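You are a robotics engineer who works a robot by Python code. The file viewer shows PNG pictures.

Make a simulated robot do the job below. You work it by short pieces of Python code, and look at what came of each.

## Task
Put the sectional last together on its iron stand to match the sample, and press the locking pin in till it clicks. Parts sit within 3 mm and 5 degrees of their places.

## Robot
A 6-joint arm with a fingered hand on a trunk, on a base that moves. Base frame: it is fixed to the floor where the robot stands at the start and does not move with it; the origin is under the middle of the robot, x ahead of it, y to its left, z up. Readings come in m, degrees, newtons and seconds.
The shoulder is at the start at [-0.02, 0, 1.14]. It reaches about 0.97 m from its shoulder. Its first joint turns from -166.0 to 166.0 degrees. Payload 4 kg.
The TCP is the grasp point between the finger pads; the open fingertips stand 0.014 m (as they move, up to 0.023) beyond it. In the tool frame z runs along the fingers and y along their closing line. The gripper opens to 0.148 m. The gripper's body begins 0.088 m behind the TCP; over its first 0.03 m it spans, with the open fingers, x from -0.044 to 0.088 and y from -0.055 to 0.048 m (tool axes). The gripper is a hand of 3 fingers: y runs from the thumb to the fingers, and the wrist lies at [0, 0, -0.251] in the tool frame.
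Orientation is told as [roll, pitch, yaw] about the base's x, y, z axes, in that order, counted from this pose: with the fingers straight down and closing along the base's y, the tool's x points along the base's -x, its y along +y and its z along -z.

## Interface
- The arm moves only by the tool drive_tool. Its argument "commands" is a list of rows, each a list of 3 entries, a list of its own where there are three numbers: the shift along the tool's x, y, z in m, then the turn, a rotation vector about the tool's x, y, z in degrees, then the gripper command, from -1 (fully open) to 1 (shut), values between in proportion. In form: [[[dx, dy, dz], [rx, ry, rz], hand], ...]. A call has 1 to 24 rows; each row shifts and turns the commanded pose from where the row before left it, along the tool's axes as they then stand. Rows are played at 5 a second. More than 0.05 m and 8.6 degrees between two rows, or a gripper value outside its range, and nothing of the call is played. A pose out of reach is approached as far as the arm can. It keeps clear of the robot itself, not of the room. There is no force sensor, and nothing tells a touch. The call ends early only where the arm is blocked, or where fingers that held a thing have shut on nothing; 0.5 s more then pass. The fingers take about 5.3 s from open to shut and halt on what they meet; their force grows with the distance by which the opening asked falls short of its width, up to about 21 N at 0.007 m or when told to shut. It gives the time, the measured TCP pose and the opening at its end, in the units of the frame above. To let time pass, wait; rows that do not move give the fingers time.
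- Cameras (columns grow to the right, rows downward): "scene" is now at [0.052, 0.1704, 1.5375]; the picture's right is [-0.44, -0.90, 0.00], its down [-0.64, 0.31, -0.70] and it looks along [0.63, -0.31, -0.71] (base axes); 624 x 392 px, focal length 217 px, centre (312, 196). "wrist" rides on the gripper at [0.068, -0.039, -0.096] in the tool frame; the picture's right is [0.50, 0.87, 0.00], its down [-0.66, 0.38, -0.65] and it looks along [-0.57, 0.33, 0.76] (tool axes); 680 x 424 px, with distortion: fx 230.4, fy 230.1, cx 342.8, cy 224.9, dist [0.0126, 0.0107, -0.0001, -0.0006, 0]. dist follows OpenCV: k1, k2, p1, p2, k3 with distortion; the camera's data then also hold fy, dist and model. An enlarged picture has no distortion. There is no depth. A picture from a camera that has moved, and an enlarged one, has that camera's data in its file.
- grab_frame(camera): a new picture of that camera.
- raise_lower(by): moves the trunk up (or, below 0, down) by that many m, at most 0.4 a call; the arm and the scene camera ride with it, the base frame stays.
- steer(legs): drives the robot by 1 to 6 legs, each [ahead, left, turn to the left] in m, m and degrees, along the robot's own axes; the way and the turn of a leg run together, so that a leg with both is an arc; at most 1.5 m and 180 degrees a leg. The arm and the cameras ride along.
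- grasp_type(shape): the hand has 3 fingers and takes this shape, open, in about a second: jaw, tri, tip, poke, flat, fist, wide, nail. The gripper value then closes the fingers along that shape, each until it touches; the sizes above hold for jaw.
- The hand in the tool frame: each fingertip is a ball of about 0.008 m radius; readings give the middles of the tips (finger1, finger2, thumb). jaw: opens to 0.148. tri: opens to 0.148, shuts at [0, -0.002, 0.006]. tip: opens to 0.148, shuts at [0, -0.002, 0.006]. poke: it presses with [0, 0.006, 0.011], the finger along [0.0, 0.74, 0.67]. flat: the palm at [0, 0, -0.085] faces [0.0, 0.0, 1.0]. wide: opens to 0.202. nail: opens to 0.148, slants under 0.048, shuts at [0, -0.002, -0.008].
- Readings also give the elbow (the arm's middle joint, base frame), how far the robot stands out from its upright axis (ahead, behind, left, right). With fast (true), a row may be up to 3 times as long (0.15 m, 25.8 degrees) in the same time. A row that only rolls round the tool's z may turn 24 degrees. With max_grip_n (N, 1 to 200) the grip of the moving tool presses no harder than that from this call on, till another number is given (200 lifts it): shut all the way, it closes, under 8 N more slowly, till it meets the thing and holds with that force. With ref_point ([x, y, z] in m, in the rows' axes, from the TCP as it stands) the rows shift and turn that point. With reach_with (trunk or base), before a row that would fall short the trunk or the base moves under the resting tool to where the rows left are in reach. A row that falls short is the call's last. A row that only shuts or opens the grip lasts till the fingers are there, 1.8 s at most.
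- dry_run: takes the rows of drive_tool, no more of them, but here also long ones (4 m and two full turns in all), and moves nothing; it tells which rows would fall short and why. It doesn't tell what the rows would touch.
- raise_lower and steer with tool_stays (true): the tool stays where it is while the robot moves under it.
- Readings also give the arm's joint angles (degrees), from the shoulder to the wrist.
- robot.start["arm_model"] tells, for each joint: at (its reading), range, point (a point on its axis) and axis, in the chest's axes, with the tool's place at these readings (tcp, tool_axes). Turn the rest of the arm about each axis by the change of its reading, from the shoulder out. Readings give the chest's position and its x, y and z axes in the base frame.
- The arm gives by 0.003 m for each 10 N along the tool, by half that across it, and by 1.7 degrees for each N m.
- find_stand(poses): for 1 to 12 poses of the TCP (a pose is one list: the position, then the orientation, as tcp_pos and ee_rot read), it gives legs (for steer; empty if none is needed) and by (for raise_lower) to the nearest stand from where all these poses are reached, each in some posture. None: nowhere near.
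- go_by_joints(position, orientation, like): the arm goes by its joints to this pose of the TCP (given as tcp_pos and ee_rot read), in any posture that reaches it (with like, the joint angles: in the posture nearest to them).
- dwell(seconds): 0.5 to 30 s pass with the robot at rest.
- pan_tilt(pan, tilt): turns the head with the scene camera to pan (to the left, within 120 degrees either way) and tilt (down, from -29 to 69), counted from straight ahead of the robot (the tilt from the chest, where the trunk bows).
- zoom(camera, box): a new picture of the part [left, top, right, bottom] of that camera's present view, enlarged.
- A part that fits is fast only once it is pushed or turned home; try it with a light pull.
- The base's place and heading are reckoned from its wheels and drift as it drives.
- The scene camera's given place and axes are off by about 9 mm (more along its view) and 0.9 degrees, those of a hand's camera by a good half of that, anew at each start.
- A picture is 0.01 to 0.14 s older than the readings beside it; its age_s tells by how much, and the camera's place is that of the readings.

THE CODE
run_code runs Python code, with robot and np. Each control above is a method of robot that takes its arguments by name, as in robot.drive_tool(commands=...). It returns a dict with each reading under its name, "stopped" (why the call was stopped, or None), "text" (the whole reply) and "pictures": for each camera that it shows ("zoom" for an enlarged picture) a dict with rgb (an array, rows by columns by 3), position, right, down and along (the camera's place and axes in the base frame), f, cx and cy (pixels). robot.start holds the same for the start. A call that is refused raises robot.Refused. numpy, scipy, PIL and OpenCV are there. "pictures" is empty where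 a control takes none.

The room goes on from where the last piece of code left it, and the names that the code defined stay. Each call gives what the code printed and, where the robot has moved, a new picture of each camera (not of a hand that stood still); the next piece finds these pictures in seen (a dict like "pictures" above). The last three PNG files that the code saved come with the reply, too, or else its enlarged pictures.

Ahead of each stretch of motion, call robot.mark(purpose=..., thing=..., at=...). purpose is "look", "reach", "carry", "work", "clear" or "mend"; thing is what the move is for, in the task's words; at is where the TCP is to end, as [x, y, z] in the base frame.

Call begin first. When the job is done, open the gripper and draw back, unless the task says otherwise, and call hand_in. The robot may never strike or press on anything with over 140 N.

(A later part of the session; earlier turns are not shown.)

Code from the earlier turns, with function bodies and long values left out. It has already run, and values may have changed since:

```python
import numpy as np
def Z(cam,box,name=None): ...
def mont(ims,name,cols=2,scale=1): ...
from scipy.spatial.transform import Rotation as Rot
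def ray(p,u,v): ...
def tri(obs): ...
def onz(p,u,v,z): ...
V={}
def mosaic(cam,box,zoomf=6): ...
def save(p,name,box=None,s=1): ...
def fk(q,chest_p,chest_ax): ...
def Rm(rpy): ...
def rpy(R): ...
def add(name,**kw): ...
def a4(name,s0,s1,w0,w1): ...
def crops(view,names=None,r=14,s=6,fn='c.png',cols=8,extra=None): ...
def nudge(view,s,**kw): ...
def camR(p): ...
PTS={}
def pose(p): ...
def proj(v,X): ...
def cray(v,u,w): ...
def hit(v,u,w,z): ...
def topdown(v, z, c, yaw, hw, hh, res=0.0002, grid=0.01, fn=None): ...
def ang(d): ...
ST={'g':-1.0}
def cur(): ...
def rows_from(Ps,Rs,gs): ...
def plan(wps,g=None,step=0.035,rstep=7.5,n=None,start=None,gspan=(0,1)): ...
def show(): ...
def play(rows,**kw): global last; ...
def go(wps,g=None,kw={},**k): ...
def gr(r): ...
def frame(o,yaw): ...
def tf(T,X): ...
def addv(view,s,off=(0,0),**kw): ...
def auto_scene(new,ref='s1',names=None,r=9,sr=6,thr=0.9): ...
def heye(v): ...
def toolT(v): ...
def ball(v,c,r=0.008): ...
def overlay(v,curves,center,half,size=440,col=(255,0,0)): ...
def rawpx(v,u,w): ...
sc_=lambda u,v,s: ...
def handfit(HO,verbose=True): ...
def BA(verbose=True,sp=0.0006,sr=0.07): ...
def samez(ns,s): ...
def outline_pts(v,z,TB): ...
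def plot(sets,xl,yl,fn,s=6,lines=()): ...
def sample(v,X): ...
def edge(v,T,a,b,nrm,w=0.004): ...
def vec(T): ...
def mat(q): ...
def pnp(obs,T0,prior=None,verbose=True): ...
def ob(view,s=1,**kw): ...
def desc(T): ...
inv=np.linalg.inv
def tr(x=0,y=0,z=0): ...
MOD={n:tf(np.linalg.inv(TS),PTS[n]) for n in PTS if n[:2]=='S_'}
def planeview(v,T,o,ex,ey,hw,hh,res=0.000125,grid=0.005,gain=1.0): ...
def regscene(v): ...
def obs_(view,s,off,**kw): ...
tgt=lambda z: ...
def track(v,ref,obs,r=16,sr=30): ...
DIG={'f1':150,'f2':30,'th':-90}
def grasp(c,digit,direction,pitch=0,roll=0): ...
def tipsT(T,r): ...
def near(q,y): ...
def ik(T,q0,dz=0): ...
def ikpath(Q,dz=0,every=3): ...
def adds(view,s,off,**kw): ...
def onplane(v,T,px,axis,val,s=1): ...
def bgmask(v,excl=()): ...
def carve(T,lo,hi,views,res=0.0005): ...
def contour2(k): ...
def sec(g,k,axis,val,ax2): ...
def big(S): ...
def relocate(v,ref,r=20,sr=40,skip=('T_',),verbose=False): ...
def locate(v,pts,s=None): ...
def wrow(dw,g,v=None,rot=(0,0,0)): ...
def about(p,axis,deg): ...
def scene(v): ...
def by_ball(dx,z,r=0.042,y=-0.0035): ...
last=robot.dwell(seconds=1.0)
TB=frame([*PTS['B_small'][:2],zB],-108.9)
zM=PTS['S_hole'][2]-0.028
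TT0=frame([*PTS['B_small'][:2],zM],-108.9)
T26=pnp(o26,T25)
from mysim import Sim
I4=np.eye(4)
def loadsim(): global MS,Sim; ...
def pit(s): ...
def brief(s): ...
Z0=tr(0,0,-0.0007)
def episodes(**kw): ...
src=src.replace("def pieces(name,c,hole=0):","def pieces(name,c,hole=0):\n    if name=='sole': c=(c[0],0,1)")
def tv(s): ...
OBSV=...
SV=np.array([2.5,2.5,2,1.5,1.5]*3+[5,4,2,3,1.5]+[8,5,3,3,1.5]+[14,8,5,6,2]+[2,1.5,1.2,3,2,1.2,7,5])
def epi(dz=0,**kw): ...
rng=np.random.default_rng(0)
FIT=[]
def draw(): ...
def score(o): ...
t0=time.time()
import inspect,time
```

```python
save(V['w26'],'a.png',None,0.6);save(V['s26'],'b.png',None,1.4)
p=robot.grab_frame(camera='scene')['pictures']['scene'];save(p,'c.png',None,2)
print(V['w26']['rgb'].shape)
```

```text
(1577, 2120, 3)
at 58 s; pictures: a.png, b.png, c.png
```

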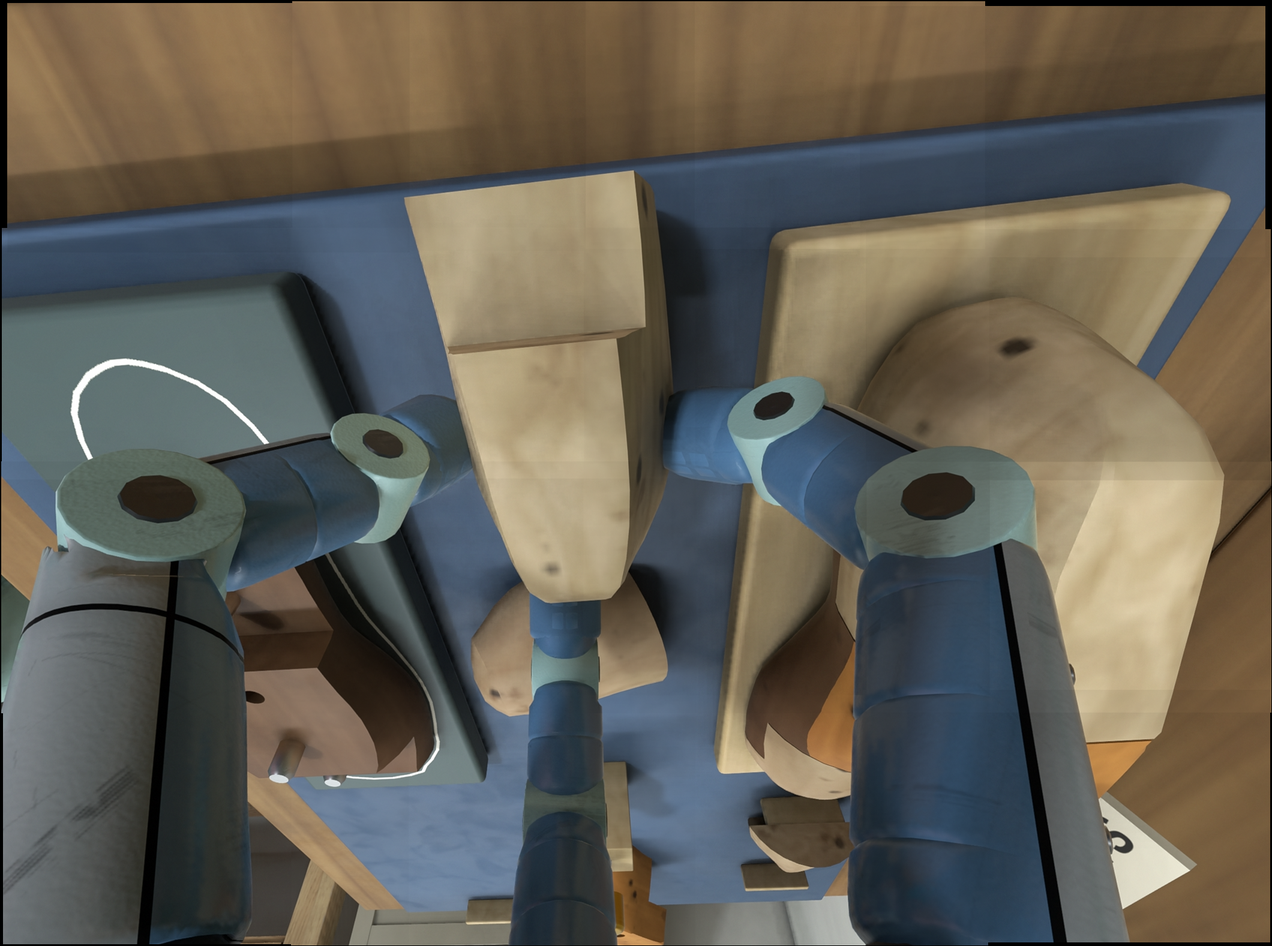

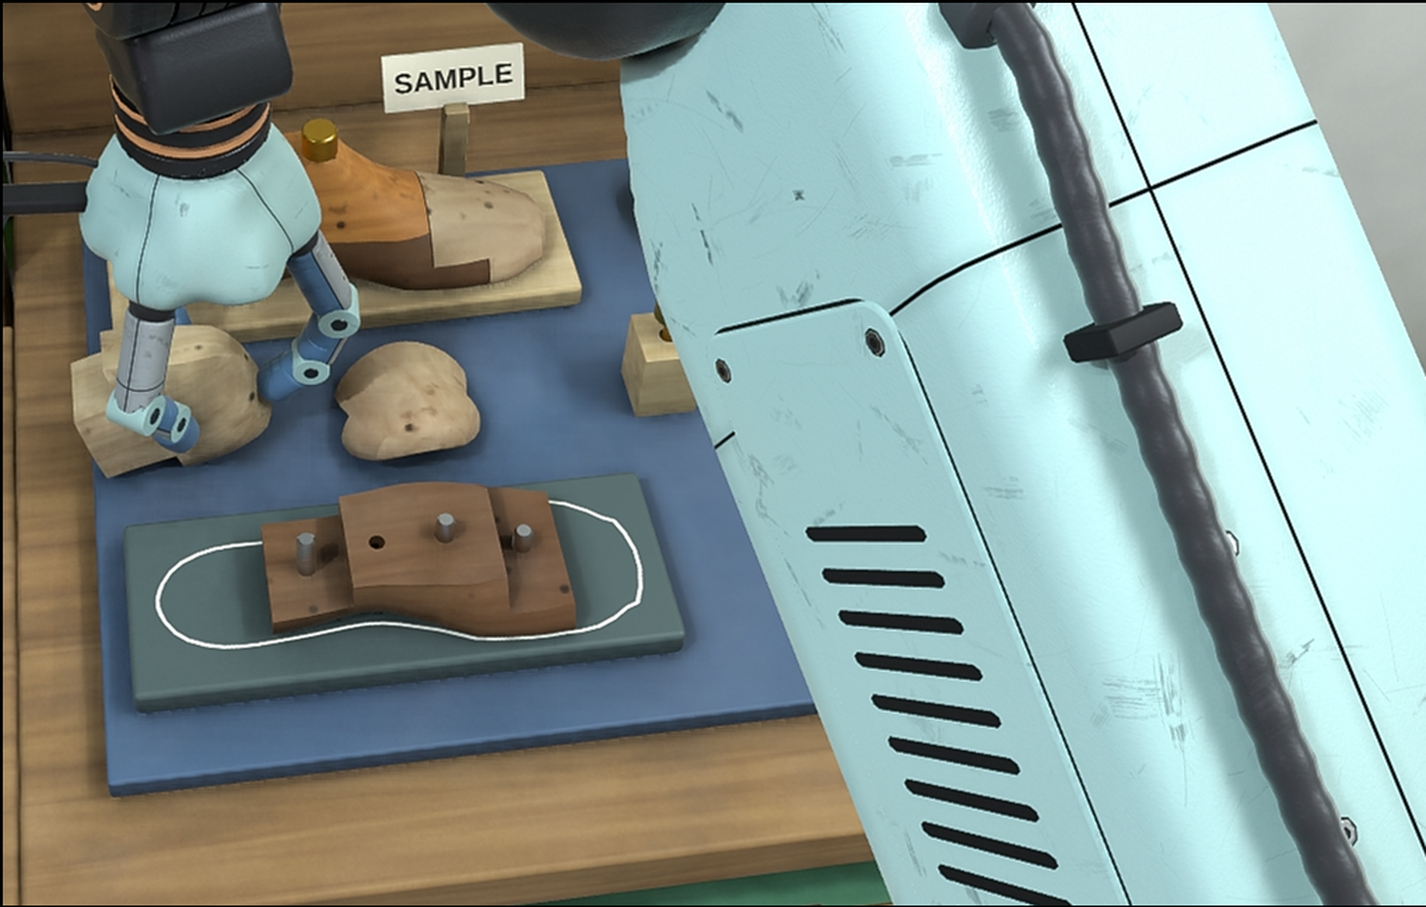

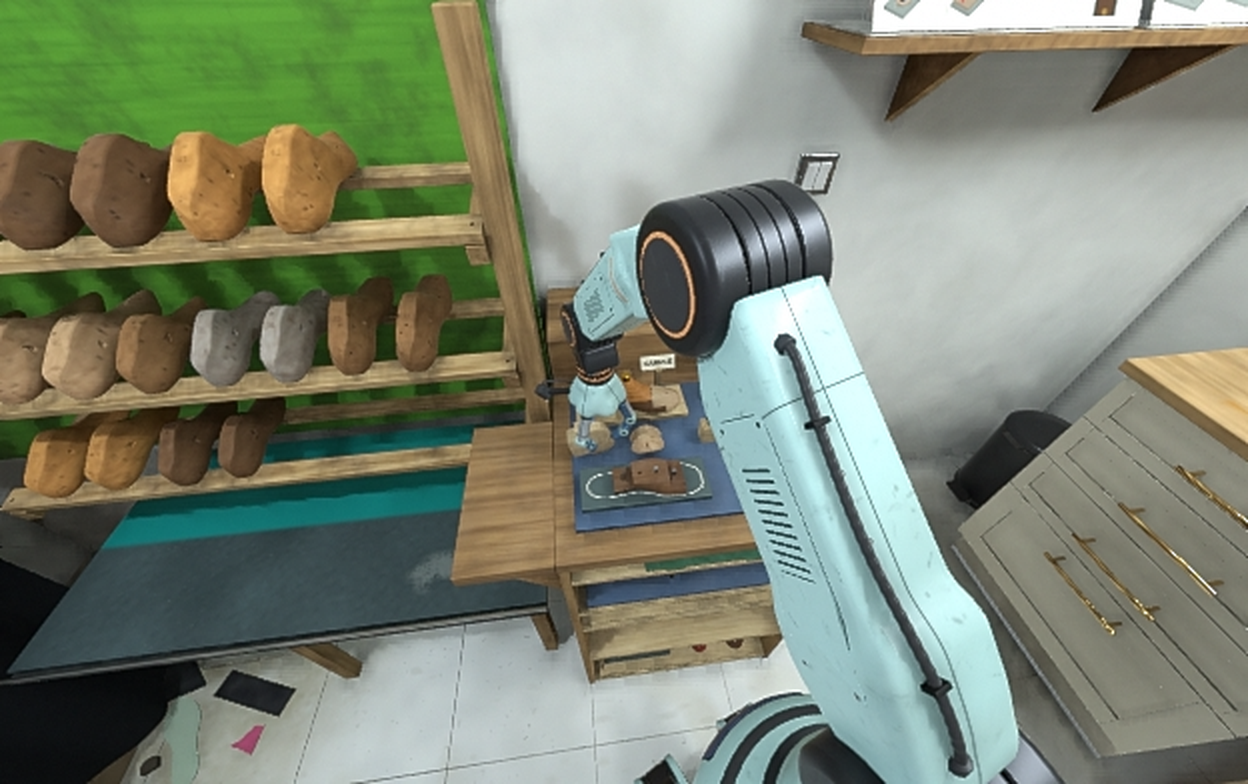

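```python
import os
print(os.cpu_count(), DIG)
print('heel in TT0',desc(inv(TT0)@T26), tf(inv(TT0)@T26,[-0.0456,0,0.001])*1e3)
def trial(part,G,r0,prm,F=8,Tp=np.eye(4),lift=0.02,ref=(0,0,0),tc=1.6,**kw):
    p=dict(prm);dz=p.pop('dz');p.update(kw)
    H=tr(0,0,dz)@G
    s=Sim(part,Tp,H,r0,**p);s.run(0.15);s.run(tc,r=0.008,F=F);a=s.state(ref)
    s.run(0.5,H=tr(0,0,lift)@H);s.run(0.6)
    return s,a
t=time.time()
for nm,G in [('thL',grasp([-0.0475,-0.0065,0.0165],'th',85,pitch=-4.5,roll=0)),('f1R',grasp([-0.0475,0.0075,0.0165],'f1',-88,pitch=-4.5))]:
    print(nm,(tipsT(G,0.035)*1e3).round(0).tolist())
    for sc,prm,o in FIT[:6]:
        s,a=trial('heel',G,0.043,prm,Tp=tr(0,0,-0.001),ref=(-50,0,1))
        print('  ',a[:60],'|',s.state((-50,0,1)))
print(time.time()-t)
```

```text
2 {'f1': 150, 'f2': 30, 'th': -90}
heel in TT0 (array([-131.89,  100.45,  -13.64]), array([ -0.6 ,  16.91, 180.  ])) [-88.5537 100.4393   0.5787]
thL [[-19.0, -27.0, 19.0], [-79.0, -21.0, 14.0], [-44.0, 28.0, 17.0]]
   ref [-48.9, 1.1, -0.0] rpy [-0.0, 0.0, -1.0] r [30.0, 33.0,  | ref [-48.7, 1.3, 19.5] rpy [-0.0, -0.0, -1.0] r [30.0, 33.0, 35.0] tips [[-24.0, -25.0, 22.0], [-78.0, -22.0, 17.0], [-46.0, 27.0, 20.0]]
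   ref [-48.2, 2.6, 0.0] rpy [0.0, 1.0, 2.0] r [28.0, 33.0, 37. | ref [-47.6, 5.2, 19.3] rpy [1.0, 1.0, 2.0] r [24.0, 30.0, 39.0] tips [[-32.0, -26.0, 22.0], [-78.0, -23.0, 18.0], [-46.0, 27.0, 20.0]]
   ref [-48.4, 2.8, -0.0] rpy [0.0, 0.0, 2.0] r [26.0, 32.0, 36 | ref [-48.2, 3.4, 19.4] rpy [0.0, -0.0, 2.0] r [25.0, 31.0, 37.0] tips [[-30.0, -25.0, 22.0], [-78.0, -22.0, 18.0], [-45.0, 27.0, 20.0]]
   ref [-48.9, 1.5, 0.0] rpy [-0.0, 0.0, -0.0] r [32.0, 35.0, 3 | ref [-46.6, 2.7, 16.1] rpy [-0.0, 0.0, -1.0] r [30.0, 32.0, 37.0] tips [[-26.0, -26.0, 25.0], [-79.0, -23.0, 20.0], [-48.0, 28.0, 23.0]]
   ref [-47.9, 2.9, 0.0] rpy [-0.0, 0.0, 2.0] r [29.0, 33.0, 38 | ref [-47.8, 3.2, 19.6] rpy [-0.0, 0.0, 2.0] r [29.0, 33.0, 38.0] tips [[-27.0, -27.0, 22.0], [-80.0, -23.0, 17.0], [-46.0, 28.0, 20.0]]
   ref [-48.7, 1.3, 0.0] rpy [-0.0, 0.0, 0.0] r [31.0, 34.0, 36 | ref [-48.2, 2.2, 19.5] rpy [0.0, 0.0, 1.0] r [29.0, 33.0, 36.0] tips [[-26.0, -26.0, 22.0], [-80.0, -22.0, 17.0], [-46.0, 28.0, 20.0]]
f1R [[-46.0, -27.0, 17.0], [-78.0, 24.0, 14.0], [-18.0, 26.0, 19.0]]
   ref [-49.0, -0.9, 0.0] rpy [0.0, 0.0, -5.0] r [35.0, 32.0, 3 | ref [-48.9, -1.2, 19.5] rpy [-0.0, 0.0, -5.0] r [35.0, 32.0, 30.0] tips [[-45.0, -26.0, 20.0], [-79.0, 22.0, 17.0], [-25.0, 27.0, 22.0]]
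   ref [-48.2, -2.8, 0.0] rpy [0.0, 1.0, -7.0] r [38.0, 31.0, 2 | ref [-47.6, -5.1, 19.4] rpy [-1.0, 1.0, -8.0] r [40.0, 29.0, 24.0] tips [[-45.0, -27.0, 20.0], [-79.0, 22.0, 18.0], [-34.0, 27.0, 22.0]]
   ref [-48.4, -2.9, 0.0] rpy [0.0, 0.0, -6.0] r [37.0, 30.0, 2 | ref [-48.2, -3.3, 19.5] rpy [-0.0, 0.0, -6.0] r [38.0, 30.0, 26.0] tips [[-45.0, -26.0, 20.0], [-78.0, 22.0, 18.0], [-30.0, 27.0, 22.0]]
   ref [-49.2, -1.4, 0.0] rpy [0.0, 1.0, -5.0] r [38.0, 34.0, 3 | ref [-44.7, -0.9, 0.6] rpy [-0.0, 7.0, -8.0] r [33.0, 30.0, 28.0] tips [[-53.0, -25.0, 38.0], [-86.0, 18.0, 32.0], [-38.0, 26.0, 43.0]]
   ref [-48.5, -3.1, 0.0] rpy [-0.0, 0.0, -7.0] r [39.0, 33.0,  | ref [-48.4, -3.5, 19.6] rpy [-0.0, 0.0, -7.0] r [40.0, 32.0, 28.0] tips [[-44.0, -28.0, 20.0], [-81.0, 23.0, 17.0], [-29.0, 28.0, 22.0]]
   ref [-49.4, -1.2, 0.0] rpy [0.0, 0.0, -4.0] r [37.0, 33.0, 3 | ref [-49.0, -2.1, 19.5] rpy [-0.0, 1.0, -5.0] r [37.0, 32.0, 31.0] tips [[-45.0, -27.0, 20.0], [-79.0, 22.0, 18.0], [-25.0, 28.0, 23.0]]
2.1334309577941895
at 58 s; pictures: none, as the robot has not moved
```

```python
rng=np.random.default_rng(1)
def ens(n,seed=0,mus=(0.22,0.45),dp=1.5,da=2.5):
    r=np.random.default_rng(seed);E=[]
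    for i in range(n):
        p=dict(FIT[i%10][1]);p['mu']=round(float(min(p['mu'],r.uniform(*mus))),2)
        D=tr(*(r.normal(size=3)*[dp,dp,1.0]*1e-3));D[:3,:3]=Rot.from_euler('z',r.normal()*da,degrees=True).as_matrix()
        E.append((p,D))
    return E
def jig(G,D):
    H=G.copy();H[:3,:3]=D[:3,:3]@G[:3,:3];H[:3,3]+=D[:3,3];return H
def hscore(x,E,v=False):
    cx,cy,cz,d,pi,ro,F=x;G=grasp([cx*1e-3,cy*1e-3,cz*1e-3],'th',d,pitch=pi,roll=ro);out=[]
    for p,D in E:
        s,a=trial('heel',jig(G,D),0.042,p,F=F,Tp=tr(0,0,-0.001),ref=(-50,0,1),tc=1.2)
        T=s.T(s.pb);z=tf(T,[-0.05,0,0.001])[2]*1e3;tilt=np.degrees(np.arccos(min(1,T[2,2])))
        out.append(min(20,max(0,19.5-z)+tilt))
        if v: print(p['mu'],p['k'],p['coarse'],s.state((-50,0,1)))
    return np.mean(out)
E=ens(10)
x0=np.array([-47.5,-6.5,16.5,85,-4.5,0,8]);t=time.time();b=hscore(x0,E,True);print(b)
st=np.array([3,2.5,3,8,5,5,4])
for i in range(7):
    r_=[]
    for sg in(-1,1):
        x=x0.copy();x[i]+=sg*st[i];r_.append(round(hscore(x,E),1))
    print(i,r_)
print(time.time()-t)
```

```text
0.28 2845 (0, 2.0, 0.5) ref [-48.3, 2.1, 19.5] rpy [-0.0, 0.0, -2.0] r [30.0, 33.0, 34.0] tips [[-24.0, -25.0, 22.0], [-78.0, -22.0, 17.0], [-47.0, 27.0, 20.0]]
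0.37 1471 (0, 1.0, 0.5) ref [-45.6, 5.9, 19.4] rpy [0.0, 1.0, -0.0] r [25.0, 31.0, 39.0] tips [[-31.0, -26.0, 21.0], [-79.0, -23.0, 17.0], [-45.0, 27.0, 19.0]]
0.3 539 (0, 2.0, 0.5) ref [-50.6, 2.9, -0.0] rpy [-0.0, 0.0, -0.0] r [15.0, 23.0, 37.0] tips [[-35.0, -22.0, 41.0], [-68.0, -22.0, 39.0], [-42.0, 23.0, 41.0]]
0.26 3012 (1, 0.0, 0.5) ref [-45.3, 0.9, 0.3] rpy [0.0, 3.0, 4.0] r [29.0, 30.0, 32.0] tips [[-32.0, -24.0, 42.0], [-82.0, -19.0, 36.0], [-52.0, 25.0, 39.0]]
0.23 1077 (0, 1.0, 1.0) ref [-48.0, 3.3, 19.2] rpy [1.0, 0.0, 3.0] r [27.0, 32.0, 39.0] tips [[-26.0, -27.0, 23.0], [-78.0, -24.0, 18.0], [-44.0, 28.0, 20.0]]
0.31 2793 (0, 1.0, 0.5) ref [-48.0, 1.0, 19.3] rpy [-0.0, 1.0, 1.0] r [29.0, 32.0, 37.0] tips [[-27.0, -26.0, 22.0], [-80.0, -22.0, 17.0], [-48.0, 27.0, 20.0]]
0.36 2044 (1, 0.0, 0.5) ref [-47.8, 2.0, 18.3] rpy [-0.0, 1.0, 0.0] r [31.0, 33.0, 37.0] tips [[-25.0, -26.0, 23.0], [-80.0, -23.0, 17.0], [-47.0, 28.0, 21.0]]
0.29 993 (1, 0.0, 0.5) ref [-47.2, 3.7, 16.3] rpy [1.0, 2.0, 3.0] r [26.0, 28.0, 36.0] tips [[-31.0, -25.0, 26.0], [-77.0, -22.0, 21.0], [-50.0, 26.0, 23.0]]
0.3 1444 (1, 0.0, 1.0) ref [-49.2, 1.1, 18.6] rpy [0.0, -0.0, 0.0] r [33.0, 37.0, 32.0] tips [[-19.0, -25.0, 23.0], [-80.0, -21.0, 19.0], [-43.0, 27.0, 21.0]]
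0.29 3034 (0, 0.0, 1.0) ref [-47.8, 5.5, 19.4] rpy [0.0, 1.0, 3.0] r [30.0, 33.0, 37.0] tips [[-24.0, -26.0, 24.0], [-78.0, -23.0, 19.0], [-45.0, 28.0, 22.0]]
5.198576797449141
0 [np.float64(7.6), np.float64(3.6)]
1 [np.float64(5.2), np.float64(5.3)]
2 [np.float64(5.2), np.float64(5.7)]
3 [np.float64(5.9), np.float64(5.7)]
4 [np.float64(5.3), np.float64(5.8)]
5 [np.float64(6.8), np.float64(7.3)]
6 [np.float64(8.4), np.float64(3.9)]
24.07804822921753
at 58 s; pictures: none, as the robot has not moved
```

```python
def cem(f,x0,sd,iters,n,lo=None,hi=None,tmax=100,seed=0,ne=6):
    r=np.random.default_rng(seed);m=np.array(x0,float);sd=np.array(sd,float);t=time.time()
    for it in range(iters):
        E=ens(ne,seed*100+it+1);E=[(dict(FIT[(j+it*ne)%12][1],mu=p['mu']),D) for j,(p,D) in enumerate(E)]
        X=m+sd*r.normal(size=(n,len(m)));X[0]=m
        if lo is not None: X=np.clip(X,lo,hi)
        y=np.array([f(x,E) for x in X]);o=np.argsort(y)[:max(3,n//3)]
        m=X[o].mean(0);sd=0.7*sd+0.3*X[o].std(0)*1.1
        print(it,y[0].round(1),y[o].round(1),m.round(1))
        if time.time()-t>tmax: break
    return m,sd
m,sd=cem(hscore,[-44.5,-6.5,15.5,85,-4.5,0,12],[3,2,3,6,4,3,3],6,14,lo=[-60,-15,9,60,-15,-12,5],hi=[-30,0,25,110,10,12,20],tmax=85)
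```

```text
0 1.3 [1.1 1.3 1.8 2.3] [-44.5  -6.4  15.4  84.9  -1.3  -1.5  12.8]
1 1.5 [1.5 1.5 1.8 2.1] [-43.3  -5.9  15.9  86.2  -2.9  -0.9  11.1]
2 1.1 [1.1 1.6 2.  2.3] [-44.   -5.9  16.4  85.6  -6.7  -2.3  10.9]
3 2.0 [2.  2.2 2.9 2.9] [-44.2  -5.9  16.2  84.5  -6.8  -1.3  10.8]
4 0.8 [0.8 0.8 0.9 1.1] [-43.7  -5.3  16.6  86.6  -5.1  -1.9  11.1]
5 8.2 [5.2 5.2 5.5 6.4] [-45.   -4.4  17.6  86.7  -5.6  -1.3  10.4]
at 58 s; pictures: none, as the robot has not moved
```

```python
Tn=toolT('w26');print('tool seen',vec(Tn).round(4),'cmd',ST['cmd'])
edge=tf(T26,[-0.0456,0,0.001]);U=about(edge,T26[:3,1],-17.3)
Tu=U@T26;print('upright',desc(Tu),'zM',zM)
F0=frame(np.r_[Tu[:2,3],zM],71.1) if 'frame' in globals() else None
print(desc(F0))
GH=grasp([-0.044,-0.0057,0.016],'th',85.5,pitch=-5,roll=-1)
H0=inv(F0)@Tn;H1=inv(F0)@U@Tn;P0=inv(F0)@T26
print(tipsT(H0,0.028)*1e3,tipsT(H1,0.028)*1e3, {k:last[k] for k in last if 'finger' in k or 'thumb' in k or 'tip' in k or 'open' in k})
def blend(A,B,up,ur):
    T=np.eye(4);T[:3,3]=A[:3,3]+(B[:3,3]-A[:3,3])*up;T[:3,:3]=Rot.from_rotvec(Rot.from_matrix(B[:3,:3]@A[:3,:3].T).as_rotvec()*ur).as_matrix()@A[:3,:3];return T
for sc,prm,o in FIT[:8]:
    p=dict(prm);dz=p.pop('dz');Zs=tr(0,0,dz)
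    s=Sim('heel',tr(0,0,-0.0005)@P0,Zs@H0,0.029,**p);s.run(0.6,r=0.008,F=8);a=s.state((-45.6,0,1))
    s.run(1.0,H=Zs@H1);b=s.state((-45.6,0,1))
    s.run(0.6,r=0.043);s.run(0.5,H=Zs@blend(H1,GH,0.35,0.55));s.run(0.5,H=Zs@GH);c=s.state((-45.6,0,1))
    s.run(1.2,r=0.008,F=12);s.run(0.6,H=tr(0,0,0.02)@Zs@GH);s.run(0.3)
    print(a[:48],'|',b[:48],'|',c[:48],'|',s.state((-45.6,0,1)))
```

```text
tool seen [   0.7543    0.0955    0.9115    0.1287    0.1249 -144.0837] cmd [   0.7534    0.0954    0.9115    0.        0.     -143.9781]
upright (array([776.77, 152.64, 873.42]), array([-0.57, -0.39, 71.27])) zM 0.8735318961197885
(array([776.77, 152.64, 873.53]), array([ 0. ,  0. , 71.1]))
[[-49.5922 -22.6333  32.0188]
 [-89.2283   5.31    31.913 ]
 [-45.2098  25.6652  31.8716]] [[-58.6909 -22.6865  29.4014]
 [-96.5892   5.1445  17.5263]
 [-54.6129  25.6243  30.5849]] {'opening': 0.0458, 'fingertips': [[0.026, 0.0138, 0.0058], [-0.0233, 0.0124, 0.0038], [0.0, -0.029, 0.0046]]}
ref [-45.7, 1.0, -0.1] rpy [0.0, 19.0, -0.0] r [ | ref [-44.6, 0.8, -0.0] rpy [0.0, 3.0, 0.0] r [29 | ref [-44.6, 0.8, -0.0] rpy [-0.0, -0.0, 0.0] r [ | ref [-43.0, 2.6, 19.6] rpy [-0.0, 0.0, -1.0] r [29.0, 33.0, 35.0] tips [[-23.0, -24.0, 22.0], [-76.0, -23.0, 17.0], [-44.0, 26.0, 19.0]]
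ref [-45.1, 0.3, -0.1] rpy [0.0, 17.0, 2.0] r [3 | ref [-43.1, -0.4, -0.0] rpy [0.0, 4.0, 1.0] r [3 | ref [-42.8, -0.5, -0.1] rpy [-0.0, 17.0, 1.0] r  | ref [-39.5, 5.7, 19.2] rpy [-0.0, 25.0, 4.0] r [25.0, 27.0, 39.0] tips [[-42.0, -27.0, 26.0], [-80.0, -21.0, 3.0], [-53.0, 27.0, 18.0]]
ref [-45.6, 1.1, -0.1] rpy [0.0, 20.0, -0.0] r [ | ref [-34.0, -0.1, -0.0] rpy [0.0, -0.0, -1.0] r  | ref [-33.5, -0.1, -0.0] rpy [-0.0, 0.0, -2.0] r  | ref [-30.4, 5.7, 18.8] rpy [-0.0, 2.0, 7.0] r [25.0, 25.0, 37.0] tips [[-43.0, -26.0, 22.0], [-85.0, -17.0, 17.0], [-54.0, 26.0, 19.0]]
ref [-45.5, 0.8, -0.2] rpy [-0.0, 19.0, -0.0] r  | ref [-43.8, 0.4, -0.0] rpy [0.0, 3.0, 1.0] r [30 | ref [-43.7, 0.4, -0.0] rpy [-0.0, 0.0, 0.0] r [4 | ref [-40.6, 3.1, 17.3] rpy [-1.0, 1.0, -1.0] r [30.0, 32.0, 37.0] tips [[-24.0, -26.0, 23.0], [-78.0, -24.0, 18.0], [-47.0, 28.0, 21.0]]
ref [-45.3, 0.9, -0.1] rpy [0.0, 19.0, 1.0] r [3 | ref [-41.7, 0.1, -0.0] rpy [-0.0, 3.0, 0.0] r [3 | ref [-41.1, 0.2, -0.0] rpy [0.0, 0.0, -1.0] r [4 | ref [-38.7, 4.9, 19.4] rpy [0.0, 0.0, 3.0] r [27.0, 32.0, 39.0] tips [[-30.0, -27.0, 22.0], [-81.0, -22.0, 17.0], [-47.0, 28.0, 19.0]]
ref [-45.3, 1.2, -0.1] rpy [-0.0, 17.0, 0.0] r [ | ref [-43.6, 1.0, -0.0] rpy [-0.0, 1.0, 1.0] r [2 | ref [-43.0, 0.9, -0.0] rpy [0.0, 0.0, 1.0] r [43 | ref [-41.1, 3.0, 19.6] rpy [-0.0, 0.0, 1.0] r [29.0, 33.0, 36.0] tips [[-25.0, -26.0, 22.0], [-79.0, -22.0, 17.0], [-45.0, 27.0, 19.0]]
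ref [-45.5, 1.1, -0.1] rpy [0.0, 18.0, -0.0] r [ | ref [-43.2, 0.9, -0.0] rpy [0.0, 1.0, 1.0] r [29 | ref [-42.9, 0.9, -0.0] rpy [-0.0, -0.0, 0.0] r [ | ref [-40.8, 3.4, 19.0] rpy [-0.0, 1.0, 1.0] r [30.0, 34.0, 38.0] tips [[-25.0, -26.0, 22.0], [-80.0, -23.0, 16.0], [-46.0, 29.0, 18.0]]
ref [-45.9, -0.0, -0.1] rpy [-0.0, 20.0, -1.0] r | ref [-45.2, -0.2, -0.0] rpy [0.0, 5.0, -1.0] r [ | ref [-45.1, -0.3, -0.0] rpy [-0.0, 0.0, -1.0] r  | ref [-42.4, 4.6, 18.9] rpy [1.0, 2.0, 2.0] r [25.0, 32.0, 37.0] tips [[-28.0, -25.0, 22.0], [-77.0, -23.0, 16.0], [-44.0, 27.0, 18.0]]
at 58 s; pictures: none, as the robot has not moved
```

```python
for deg,dx,dzz in[(22,-0.002,-0.001),(20,-0.003,-0.003)]:
  H1=tr(dx,0,dzz)@inv(F0)@about(edge,T26[:3,1],-deg)@Tn;print(deg)
  for sc,prm,o in FIT[:10]:
    p=dict(prm);dz=p.pop('dz');Zs=tr(0,0,dz)
    s=Sim('heel',tr(0,0,-0.0005)@P0,Zs@H0,0.029,**p);s.run(0.6,r=0.008,F=8);a=s.state((-45.6,0,1))
    s.run(1.0,H=Zs@H1);b=s.state((-45.6,0,1))
    s.run(0.6,r=0.043);b2=s.state((-45.6,0,1));s.run(0.5,H=Zs@blend(H1,GH,0.35,0.55));s.run(0.5,H=Zs@GH);c=s.state((-45.6,0,1))
    print(b[:48],'|',b2[:48],'|',c[:48])
print(vec(F0@H1),vec(F0@GH))
```

```text
22
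ref [-45.6, 1.0, -0.0] rpy [0.0, -0.0, -0.0] r [ | ref [-45.6, 1.0, -0.0] rpy [0.0, 0.0, -0.0] r [3 | ref [-45.6, 1.0, -0.0] rpy [0.0, 0.0, -0.0] r [4
ref [-43.6, -0.1, -0.0] rpy [0.0, 0.0, 1.0] r [3 | ref [-43.4, -0.2, -0.0] rpy [0.0, 0.0, 1.0] r [3 | ref [-43.4, -0.2, -0.1] rpy [-0.0, 15.0, 1.0] r 
ref [-23.0, -2.5, 0.1] rpy [-0.0, 24.0, -7.0] r  | ref [-21.4, -2.6, -0.2] rpy [0.0, 23.0, -7.0] r  | ref [-21.3, -2.3, -0.2] rpy [-0.0, 23.0, -7.0] r
ref [-45.5, 0.8, -0.0] rpy [0.0, 0.0, -0.0] r [2 | ref [-45.4, 0.8, -0.0] rpy [-0.0, 0.0, -0.0] r [ | ref [-45.4, 0.8, -0.0] rpy [-0.0, 0.0, -0.0] r [
ref [-43.3, 0.3, -0.0] rpy [0.0, -0.0, 0.0] r [3 | ref [-42.7, 0.3, -0.0] rpy [0.0, 0.0, -1.0] r [3 | ref [-42.7, 0.3, -0.0] rpy [0.0, 0.0, -1.0] r [4
ref [-45.2, 1.2, 1.5] rpy [0.0, -4.0, 0.0] r [29 | ref [-45.2, 1.2, -0.0] rpy [0.0, 0.0, 0.0] r [37 | ref [-45.2, 1.2, -0.0] rpy [0.0, 0.0, 0.0] r [43
ref [-45.3, 1.1, 0.4] rpy [0.0, -1.0, 1.0] r [29 | ref [-45.0, 1.0, -0.0] rpy [-0.0, 0.0, -0.0] r [ | ref [-45.0, 1.0, -0.0] rpy [-0.0, 0.0, -0.0] r [
ref [-45.9, -0.0, -0.0] rpy [0.0, -0.0, -1.0] r  | ref [-45.7, -0.1, -0.0] rpy [-0.0, 0.0, -1.0] r  | ref [-45.7, -0.1, -0.0] rpy [-0.0, 0.0, -1.0] r 
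ref [-45.7, 0.7, -0.0] rpy [-0.0, -0.0, -0.0] r  | ref [-45.7, 0.7, -0.0] rpy [-0.0, 0.0, -0.0] r [ | ref [-45.7, 0.7, -0.0] rpy [-0.0, -0.0, -0.0] r 
ref [-45.3, 1.0, -0.0] rpy [0.0, -0.0, 0.0] r [2 | ref [-45.2, 1.0, -0.0] rpy [0.0, 0.0, 0.0] r [37 | ref [-45.2, 1.0, -0.0] rpy [0.0, 0.0, 0.0] r [43
20
ref [-45.6, 1.0, -0.0] rpy [0.0, 0.0, -0.0] r [2 | ref [-45.5, 1.0, -0.0] rpy [0.0, 0.0, -0.0] r [3 | ref [-45.5, 1.0, -0.0] rpy [0.0, 0.0, -0.0] r [4
ref [-45.0, 0.3, -0.0] rpy [0.0, 0.0, 2.0] r [31 | ref [-44.8, 0.2, -0.0] rpy [0.0, 0.0, 1.0] r [37 | ref [-44.3, 0.4, -0.1] rpy [-0.0, 21.0, 1.0] r [
ref [-31.0, -0.8, 0.0] rpy [0.0, -0.0, -4.0] r [ | ref [-26.4, -2.1, -0.2] rpy [0.0, 23.0, -8.0] r  | ref [-26.3, -2.0, -0.2] rpy [-0.0, 23.0, -7.0] r
ref [-45.5, 0.8, -0.0] rpy [0.0, 0.0, -0.0] r [2 | ref [-45.4, 0.8, -0.0] rpy [-0.0, 0.0, -0.0] r [ | ref [-45.4, 0.8, -0.0] rpy [-0.0, 0.0, -0.0] r [
ref [-42.8, 0.2, -0.0] rpy [0.0, 0.0, 0.0] r [31 | ref [-42.2, 0.2, -0.0] rpy [0.0, 0.0, -1.0] r [3 | ref [-42.2, 0.2, -0.0] rpy [0.0, 0.0, -1.0] r [4
ref [-45.3, 1.3, 1.2] rpy [0.0, -3.0, 0.0] r [29 | ref [-45.2, 1.3, -0.0] rpy [0.0, 0.0, 0.0] r [37 | ref [-45.2, 1.3, -0.0] rpy [0.0, 0.0, 0.0] r [43
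ref [-45.2, 1.1, -0.0] rpy [0.0, -0.0, 0.0] r [2 | ref [-44.6, 0.9, -0.0] rpy [-0.0, 0.0, -1.0] r [ | ref [-44.6, 0.9, -0.0] rpy [-0.0, 0.0, -1.0] r [
ref [-45.9, -0.0, -0.0] rpy [0.0, -0.0, -1.0] r  | ref [-45.8, -0.0, -0.0] rpy [-0.0, 0.0, -1.0] r  | ref [-45.8, -0.0, -0.0] rpy [-0.0, 0.0, -1.0] r 
ref [-45.7, 0.7, -0.0] rpy [-0.0, 0.0, -0.0] r [ | ref [-45.7, 0.7, -0.0] rpy [-0.0, 0.0, -0.0] r [ | ref [-45.7, 0.7, -0.0] rpy [-0.0, 0.0, -0.0] r [
ref [-45.3, 1.0, -0.0] rpy [0.0, -0.0, 0.0] r [3 | ref [-45.3, 1.0, -0.0] rpy [0.0, 0.0, 0.0] r [37 | ref [-45.3, 1.0, -0.0] rpy [0.0, 0.0, 0.0] r [43
[   0.7496    0.0814    0.9008  -11.7424   16.3397 -145.605 ] [   0.7676    0.1087    0.8955    0.6075    5.0625 -113.3295]
at 58 s; pictures: none, as the robot has not moved
```

```python
from scipy.spatial import ConvexHull
def edges(part):
    out=[]
    for p in pieces(part,(0,0,1)):
        out.append(p*1e-3)
    return out
def hullcurve(v,part,T):
    cs=[]
    for p in edges(part):
        X=tf(T,p);u=proj(v,X);h=ConvexHull(u).vertices;cs.append(X[np.r_[h,h[0]]])
    return cs
def toeT(x,y,yaw,p=-28):
    M=frame([x*1e-3,y*1e-3,0],yaw)@about(np.zeros(3),[0,1,0],p)@tr(-0.0771,0,-0.0007);return TT0@M
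Tt=toeT(17,87,-84)
c=tf(Tt,[0.08,0,0.015])
im=np.concatenate([overlay(v,hullcurve(v,'toe',Tt),c,0.05,500) for v in('s26','w26','w25')],1);save(im,'a.png')
print({k:(MOD[k]*1e3).round(1).tolist() for k in MOD if k[0]=='T'}, list(V)[-12:])
```

```text
Traceback (most recent call last):
  File "code79", line 16, in <module>
    im=np.concatenate([overlay(v,hullcurve(v,'toe',Tt),c,0.05,500) for v in('s26','w26','w25')],1);save(im,'a.png')
                                 ~~~~~~~~~^^^^^^^^^^^^
  File "code79", line 9, in hullcurve
    for p in edges(part):
             ~~~~~^^^^^^
  File "code79", line 4, in edges
    for p in pieces(part,(0,0,1)):
             ^^^^^^
NameError: name 'pieces' is not defined
at 58 s; pictures: none, as the robot has not moved
```

```python
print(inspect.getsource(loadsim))
def pieces(*a): return Sim.__init__.__globals__['pieces'](*a)
im=np.concatenate([overlay(v,hullcurve(v,'toe',Tt),c,0.05,500) for v in('s26','w26','w25')],1);save(im,'a.png')
print({k:(MOD[k]*1e3).round(1).tolist() for k in MOD if k[0]=='T'}, list(V)[-12:])
im=np.concatenate([overlay(v,hullcurve(v,'toe',Tt),c,0.05,500) for v in('w24','w23','s24')],1);save(im,'b.png')
```

```text
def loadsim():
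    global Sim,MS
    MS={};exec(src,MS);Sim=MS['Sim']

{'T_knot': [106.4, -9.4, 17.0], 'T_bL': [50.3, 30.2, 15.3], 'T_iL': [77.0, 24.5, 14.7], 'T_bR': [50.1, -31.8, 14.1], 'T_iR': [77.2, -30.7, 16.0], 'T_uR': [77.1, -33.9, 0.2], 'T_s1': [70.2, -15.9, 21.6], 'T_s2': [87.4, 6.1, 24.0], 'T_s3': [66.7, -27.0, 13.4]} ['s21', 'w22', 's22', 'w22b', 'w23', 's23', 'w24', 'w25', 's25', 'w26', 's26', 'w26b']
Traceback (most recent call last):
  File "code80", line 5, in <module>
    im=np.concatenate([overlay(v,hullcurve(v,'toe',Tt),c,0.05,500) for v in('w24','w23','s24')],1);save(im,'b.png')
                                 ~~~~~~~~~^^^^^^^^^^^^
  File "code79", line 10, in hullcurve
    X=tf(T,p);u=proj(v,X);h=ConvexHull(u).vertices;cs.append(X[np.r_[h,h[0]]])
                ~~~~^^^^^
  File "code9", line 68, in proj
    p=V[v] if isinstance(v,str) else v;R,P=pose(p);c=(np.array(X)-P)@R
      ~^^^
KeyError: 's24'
at 58 s; pictures: a.png
```

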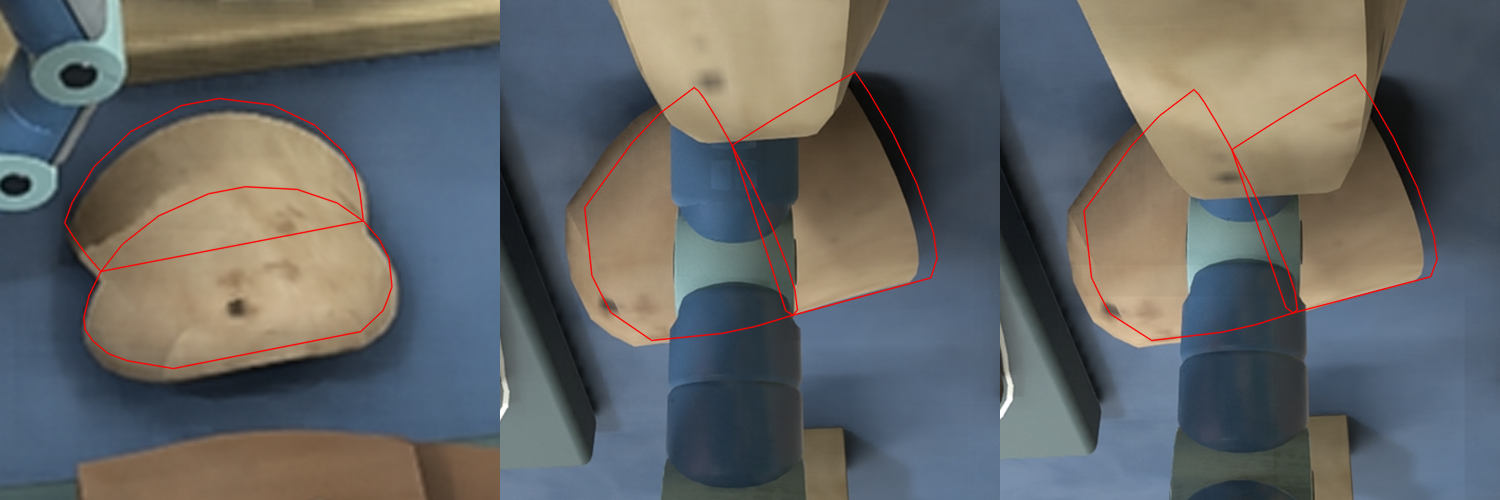

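```python
Tt=toeT(17.5,83,-85)
def fpts(T,r):
    out=[]
    rr=np.broadcast_to(r,3)
    for a,r in zip(np.radians([30,150,-90]),rr):
        u=np.array([np.cos(a),np.sin(a),0]);z=np.array([0,0,1.])
        K=[r*u+0.0055*z,(r+0.012)*u-0.0165*z,max(0.063,r+0.022)*u-0.051*z]
        out.append(tf(T,np.r_[np.linspace(K[0],K[1],7),np.linspace(K[1],K[2],7)[1:]]))
    return out
from scipy.spatial import cKDTree
_S={}
def surf(part):
    if part not in _S:
        P=[];H=[]
        for p in pieces(part,(0,0,1)):
            h=ConvexHull(p);H.append(h.equations)
            for s_ in h.simplices:
                a,b,c=p[s_];n=int(max(np.linalg.norm(a-b),np.linalg.norm(a-c),np.linalg.norm(b-c))/1.0)+1
                i,j=np.meshgrid(range(n+1),range(n+1));k=i+j<=n;P.append(a+np.outer(i[k]/n,b-a)+np.outer(j[k]/n,c-a))
        _S[part]=(cKDTree(np.concatenate(P)),H)
    return _S[part]
def dpart(X,part,T):
    Y=tf(inv(T),X)*1e3;t,H=surf(part);d=t.query(Y)[0]
    ins=np.any([(Y@h[:,:3].T+h[:,3]).max(1)<0 for h in H],0);return np.where(ins,-d,d).min()
def dbox(X,T,lo,hi):
    Y=tf(inv(T),X)*1e3;return np.linalg.norm(np.maximum(np.maximum(np.array(lo)-Y,Y-np.array(hi)),0),axis=1).min()
OBS={'board':lambda X:dbox(X,TT0,[-115,147,-5],[100,230,14]),'stand':lambda X:dbox(X,TT0,[-117,-40.5,-5],[105,40.5,15.3]),'mat':lambda X:(X[:,2].min()-zM)*1e3,
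     'sample':lambda X:min(dbox(X,TT0,[-105,164,0],[95,225,55]),dbox(X,TT0,[-90,174,0],[20,204,97]))}
def clear(T,r,parts,obs=('board','stand','mat','sample')):
    P=fpts(T,r);A=np.concatenate(P)
    return ' '.join([f"{n}{[round(dpart(p,n,Tp)-8) for p in P]}" for n,Tp in parts]+[f"{k} {OBS[k](A)-8:.0f}" for k in obs])
H1=tr(-0.001,0,-0.0005)@inv(F0)@about(edge,T26[:3,1],-20.5)@Tn
Hu=F0@tr(0.001,0.0007,-0.001)
PATH=[(H1,0.029),(H1,0.034),(blend(tr(-0.001,0,0.002)@H1,GH,0.0,0.15),0.039),(blend(tr(0,0,0.003)@H1,GH,0.2,0.4),0.044),(blend(tr(0,0,0.003)@H1,GH,0.45,0.7),0.045),(blend(tr(0,0,0.003)@H1,GH,0.8,0.92),0.045),(GH,0.045)]
for H,r in PATH: print(r,clear(F0@H,r,[('heel',Hu),('toe',Tt)]))
ikpath([near(vec(F0@H),-130) for H,r in PATH],every=1);
Tgoal=TB@tr(-0.0154,0,0)@frame([0,0,0],-0.5)
q0=near(vec(F0@GH),-113);q1=near(vec(Tgoal@tr(0,0,0.001)@GH),66);print(q0,q1)
ikpath([q0+(q1-q0)*u+np.r_[0,0,0.07*np.sin(np.pi*u),0,0,0] for u in np.linspace(0,1,19)]);
```

```text
0.029 heel[-5, 3, -4] toe[56, 7, 58] board 19 stand 29 mat 6 sample 11
0.034 heel[-1, 8, 0] toe[59, 3, 61] board 16 stand 25 mat 5 sample 11
0.039 heel[2, 14, 6] toe[64, 1, 61] board 16 stand 21 mat 6 sample 13
0.044 heel[5, 13, 11] toe[77, 4, 65] board 14 stand 15 mat 6 sample 11
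0.045 heel[3, 9, 11] toe[88, 12, 65] board 12 stand 11 mat 7 sample 15
0.045 heel[3, 4, 8] toe[100, 23, 69] board 11 stand 11 mat 6 sample 26
0.045 heel[4, 2, 7] toe[106, 29, 72] board 13 stand 10 mat 5 sample 23
[[11, 37, 97, 34, 41, 17], [11, 37, 97, 34, 41, 17], [10, 37, 96, 30, 41, 17], [8, 38, 95, 23, 41, 17], [5, 38, 93, 15, 41, 16], [2, 39, 91, 9, 41, 17], [1, 39, 91, 7, 41, 17], [1, 39, 91, 7, 41, 17]]
[   0.7676    0.1087    0.8955    0.6075    5.0625 -113.3295] [ 0.6529  0.1166  0.9113  0.6075  5.0625 66.1705]
[[1, 39, 91, 7, 41, 17], [2, 35, 92, 7, 47, -13], [1, 31, 93, 6, 51, -41], [0, 29, 96, 3, 53, -68], [-1, 27, 100, 0, 51, -95], [-3, 27, 105, -4, 46, -120], [-4, 28, 111, -8, 37, -145], [-4, 28, 111, -8, 37, -145]]
at 58 s; pictures: none, as the robot has not moved
```

```python
def goT(Ts,rs=None,kw={},yaw=None):
    """play a list of tool poses, one row each"""
    Ts=[mat(ST['cmd'])]+list(Ts);gs=[ST['g']]*len(Ts) if rs is None else [ST['g']]+[ST['g'] if r is None else gr(r) for r in rs]
    play(rows_from([T[:3,3] for T in Ts],[T[:3,:3] for T in Ts],gs),**kw)
    y=ST['cmd'][5]
    for T in Ts: q=near(vec(T),y);y=q[5]
    ST['cmd']=q;ST['yaw']=y
def radii():
    f=np.array(last['fingertips']);return (np.hypot(f[:,0],f[:,1])*1e3).round(1),(f[:,2]*1e3).round(1)
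C0=mat(ST['cmd'])
Ts=[F0@tr(-0.001*u,0,-0.0005*u)@inv(F0)@about(edge,T26[:3,1],-20.5*u)@C0 for u in(0.1,0.3,0.55,0.78,0.93,1)]
robot.mark(purpose='mend',thing='heel',at=[float(x) for x in Ts[-1][:3,3]])
goT(Ts+[Ts[-1],Ts[-1]],[None]*7+[0.036])
print(radii())
V['w27']=mosaic('wrist',[100,0,640,400],4);scene('s27');save(V['w27'],'a.png',None,0.6);save(V['s27'],'b.png',None,1.2)
```

```text
{'stopped': None, 'clock': 60.3, 'tcp_pos': [0.7509, 0.0829, 0.9037], 'ee_rot': [-11.8, 16.8, -145.3], 'opening': 0.0549, 'fingertips': [[0.0307, 0.0165, 0.0065], [-0.0277, 0.0168, 0.0042], [0.0007, -0.0334, 0.0051]], 'joint angles': [11.0, 37.5, 0.0, 96.8, 33.8, 41.0, 16.8], 'chest position': [0.1661, 0.0997, 1.1431]}
(array([34.9, 32.4, 33.4]), array([6.5, 4.2, 5.1]))
Traceback (most recent call last):
  File "code82", line 15, in <module>
    V['w27']=mosaic('wrist',[100,0,640,400],4);scene('s27');save(V['w27'],'a.png',None,0.6);save(V['s27'],'b.png',None,1.2)
                                               ~~~~~^^^^^^^
  File "code50", line 2, in scene
    V[v]=mosaic('scene',[275,172,445,280]);relocate(v,'s1',r=9,sr=14,skip=SKIP)
                                           ~~~~~~~~^^^^^^^^^^^^^^^^^^^^^^^^^^^^
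  File "code42", line 3, in relocate
    o=[(ref,n,OBS[n][ref]) for n in OBS if ref in OBS[n] and n in PTS and not n.startswith(skip)]
                                           ^^^^^^^^^^^^^
TypeError: argument of type 'function' is not iterable
at 60 s; pictures: scene, wrist, 611_zoom.png, 612_zoom.png, 613_zoom.png
```

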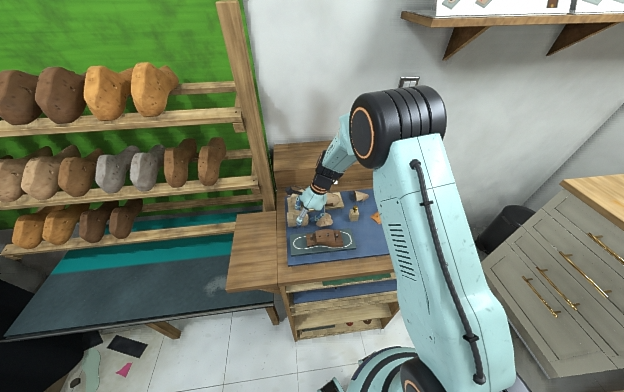

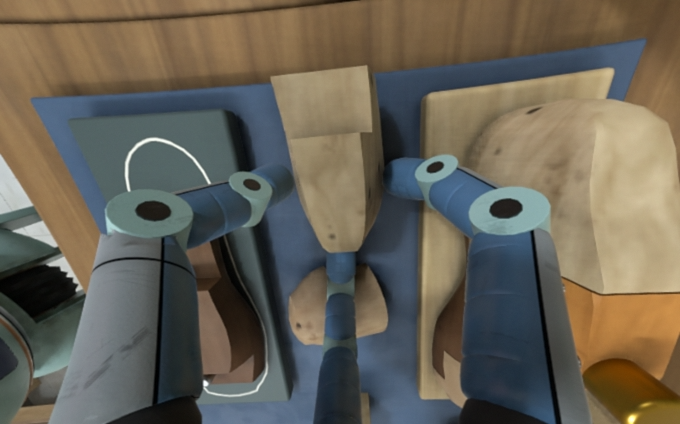

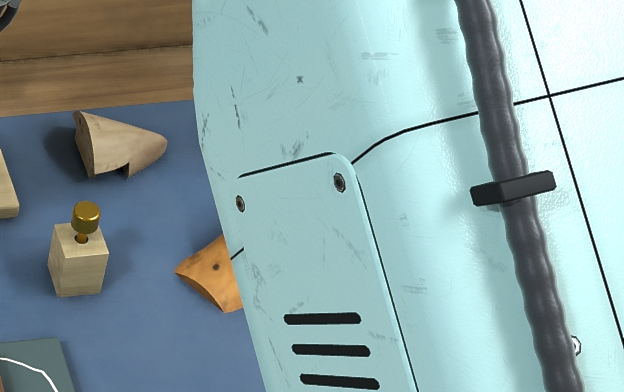

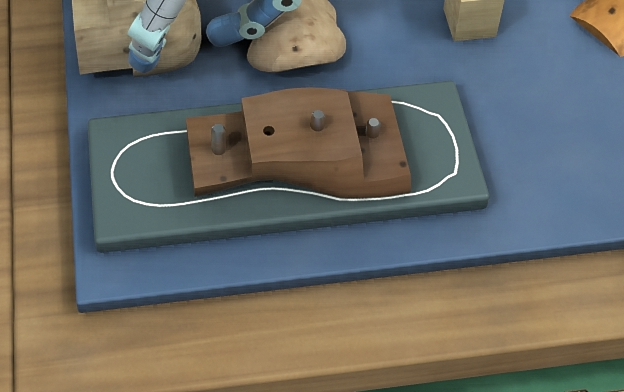

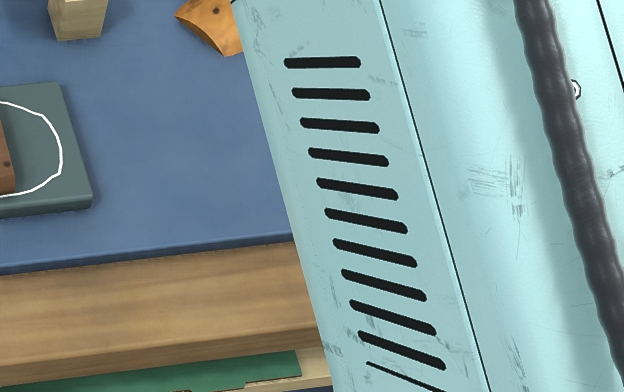

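```python
OBST=OBS
def clear(T,r,parts,obs=('board','stand','mat','sample')):
    P=fpts(T,r);A=np.concatenate(P)
    return ' '.join([f"{n}{[round(dpart(p,n,Tp)-8) for p in P]}" for n,Tp in parts]+[f"{k} {OBST[k](A)-8:.0f}" for k in obs])
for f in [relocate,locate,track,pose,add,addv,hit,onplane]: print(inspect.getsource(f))
print(list(PTS))
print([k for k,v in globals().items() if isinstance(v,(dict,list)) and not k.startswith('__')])
save(V['w27'],'a.png',None,0.6);save(V['s27'],'b.png',None,1.2)
```

```text
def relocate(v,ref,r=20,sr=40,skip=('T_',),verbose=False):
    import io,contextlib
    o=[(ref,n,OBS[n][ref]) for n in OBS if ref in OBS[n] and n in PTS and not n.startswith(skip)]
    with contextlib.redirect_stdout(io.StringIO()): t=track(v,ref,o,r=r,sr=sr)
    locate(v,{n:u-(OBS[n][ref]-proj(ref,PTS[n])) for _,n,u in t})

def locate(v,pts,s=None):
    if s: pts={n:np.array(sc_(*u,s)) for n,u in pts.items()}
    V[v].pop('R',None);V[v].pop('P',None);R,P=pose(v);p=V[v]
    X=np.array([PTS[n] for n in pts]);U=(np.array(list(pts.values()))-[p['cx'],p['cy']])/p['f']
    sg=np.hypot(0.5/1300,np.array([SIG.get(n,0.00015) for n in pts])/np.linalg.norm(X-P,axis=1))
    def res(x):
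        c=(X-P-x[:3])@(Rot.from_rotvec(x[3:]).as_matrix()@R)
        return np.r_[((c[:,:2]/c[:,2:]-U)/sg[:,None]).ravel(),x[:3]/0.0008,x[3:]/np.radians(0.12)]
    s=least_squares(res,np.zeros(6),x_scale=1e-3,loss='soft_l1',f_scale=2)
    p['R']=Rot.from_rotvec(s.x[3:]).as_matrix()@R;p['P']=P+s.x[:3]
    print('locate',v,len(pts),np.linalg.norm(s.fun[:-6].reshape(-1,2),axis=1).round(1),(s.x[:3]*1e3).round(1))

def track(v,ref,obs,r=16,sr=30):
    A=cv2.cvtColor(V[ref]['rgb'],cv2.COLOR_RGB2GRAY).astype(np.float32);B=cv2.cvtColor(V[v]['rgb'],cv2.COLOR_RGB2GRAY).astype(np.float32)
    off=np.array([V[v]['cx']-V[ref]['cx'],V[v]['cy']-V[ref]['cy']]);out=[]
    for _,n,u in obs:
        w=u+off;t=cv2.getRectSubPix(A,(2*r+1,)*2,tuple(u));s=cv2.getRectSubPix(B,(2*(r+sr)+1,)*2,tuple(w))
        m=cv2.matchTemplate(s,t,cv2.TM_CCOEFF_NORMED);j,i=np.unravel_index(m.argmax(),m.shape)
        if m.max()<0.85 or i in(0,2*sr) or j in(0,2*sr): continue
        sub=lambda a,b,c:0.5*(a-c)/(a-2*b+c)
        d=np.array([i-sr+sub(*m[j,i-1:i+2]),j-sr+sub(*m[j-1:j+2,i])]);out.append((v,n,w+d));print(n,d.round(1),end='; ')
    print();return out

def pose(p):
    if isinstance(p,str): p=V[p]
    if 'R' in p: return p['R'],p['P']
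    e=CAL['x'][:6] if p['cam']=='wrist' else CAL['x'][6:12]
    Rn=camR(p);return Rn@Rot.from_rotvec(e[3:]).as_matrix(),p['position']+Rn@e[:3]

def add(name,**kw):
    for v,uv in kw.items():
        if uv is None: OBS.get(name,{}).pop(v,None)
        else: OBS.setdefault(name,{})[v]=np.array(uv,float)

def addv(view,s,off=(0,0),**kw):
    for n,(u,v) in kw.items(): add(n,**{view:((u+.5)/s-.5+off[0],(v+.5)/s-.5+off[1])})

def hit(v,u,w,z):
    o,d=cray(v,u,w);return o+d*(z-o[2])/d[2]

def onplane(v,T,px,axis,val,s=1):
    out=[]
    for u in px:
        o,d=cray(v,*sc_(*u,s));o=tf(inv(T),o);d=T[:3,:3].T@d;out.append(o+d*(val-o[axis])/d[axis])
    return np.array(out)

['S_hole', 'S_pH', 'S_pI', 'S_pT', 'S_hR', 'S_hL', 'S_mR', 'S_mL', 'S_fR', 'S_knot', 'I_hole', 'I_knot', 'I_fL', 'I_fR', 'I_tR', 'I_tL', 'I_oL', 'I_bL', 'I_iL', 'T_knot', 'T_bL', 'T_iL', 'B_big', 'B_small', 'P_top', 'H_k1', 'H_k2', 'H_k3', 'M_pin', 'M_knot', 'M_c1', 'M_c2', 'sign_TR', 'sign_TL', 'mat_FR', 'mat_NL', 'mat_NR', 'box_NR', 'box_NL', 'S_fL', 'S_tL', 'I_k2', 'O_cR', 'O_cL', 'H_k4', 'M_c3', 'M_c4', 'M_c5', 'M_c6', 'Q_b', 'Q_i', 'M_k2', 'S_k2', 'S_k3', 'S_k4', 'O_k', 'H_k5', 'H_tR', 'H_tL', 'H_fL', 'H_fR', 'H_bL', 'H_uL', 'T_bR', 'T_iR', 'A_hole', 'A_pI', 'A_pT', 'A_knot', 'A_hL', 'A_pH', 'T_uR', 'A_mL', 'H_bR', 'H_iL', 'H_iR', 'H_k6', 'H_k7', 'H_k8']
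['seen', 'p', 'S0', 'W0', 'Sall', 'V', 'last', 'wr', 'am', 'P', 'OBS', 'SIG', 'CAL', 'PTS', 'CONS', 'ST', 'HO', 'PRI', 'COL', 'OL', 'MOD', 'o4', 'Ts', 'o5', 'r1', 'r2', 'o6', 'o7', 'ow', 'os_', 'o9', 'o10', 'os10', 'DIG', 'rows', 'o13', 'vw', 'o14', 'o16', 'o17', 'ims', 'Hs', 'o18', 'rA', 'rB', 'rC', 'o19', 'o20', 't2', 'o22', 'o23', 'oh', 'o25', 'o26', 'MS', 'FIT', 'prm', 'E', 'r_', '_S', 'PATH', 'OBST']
at 60 s; pictures: a.png, b.png
```

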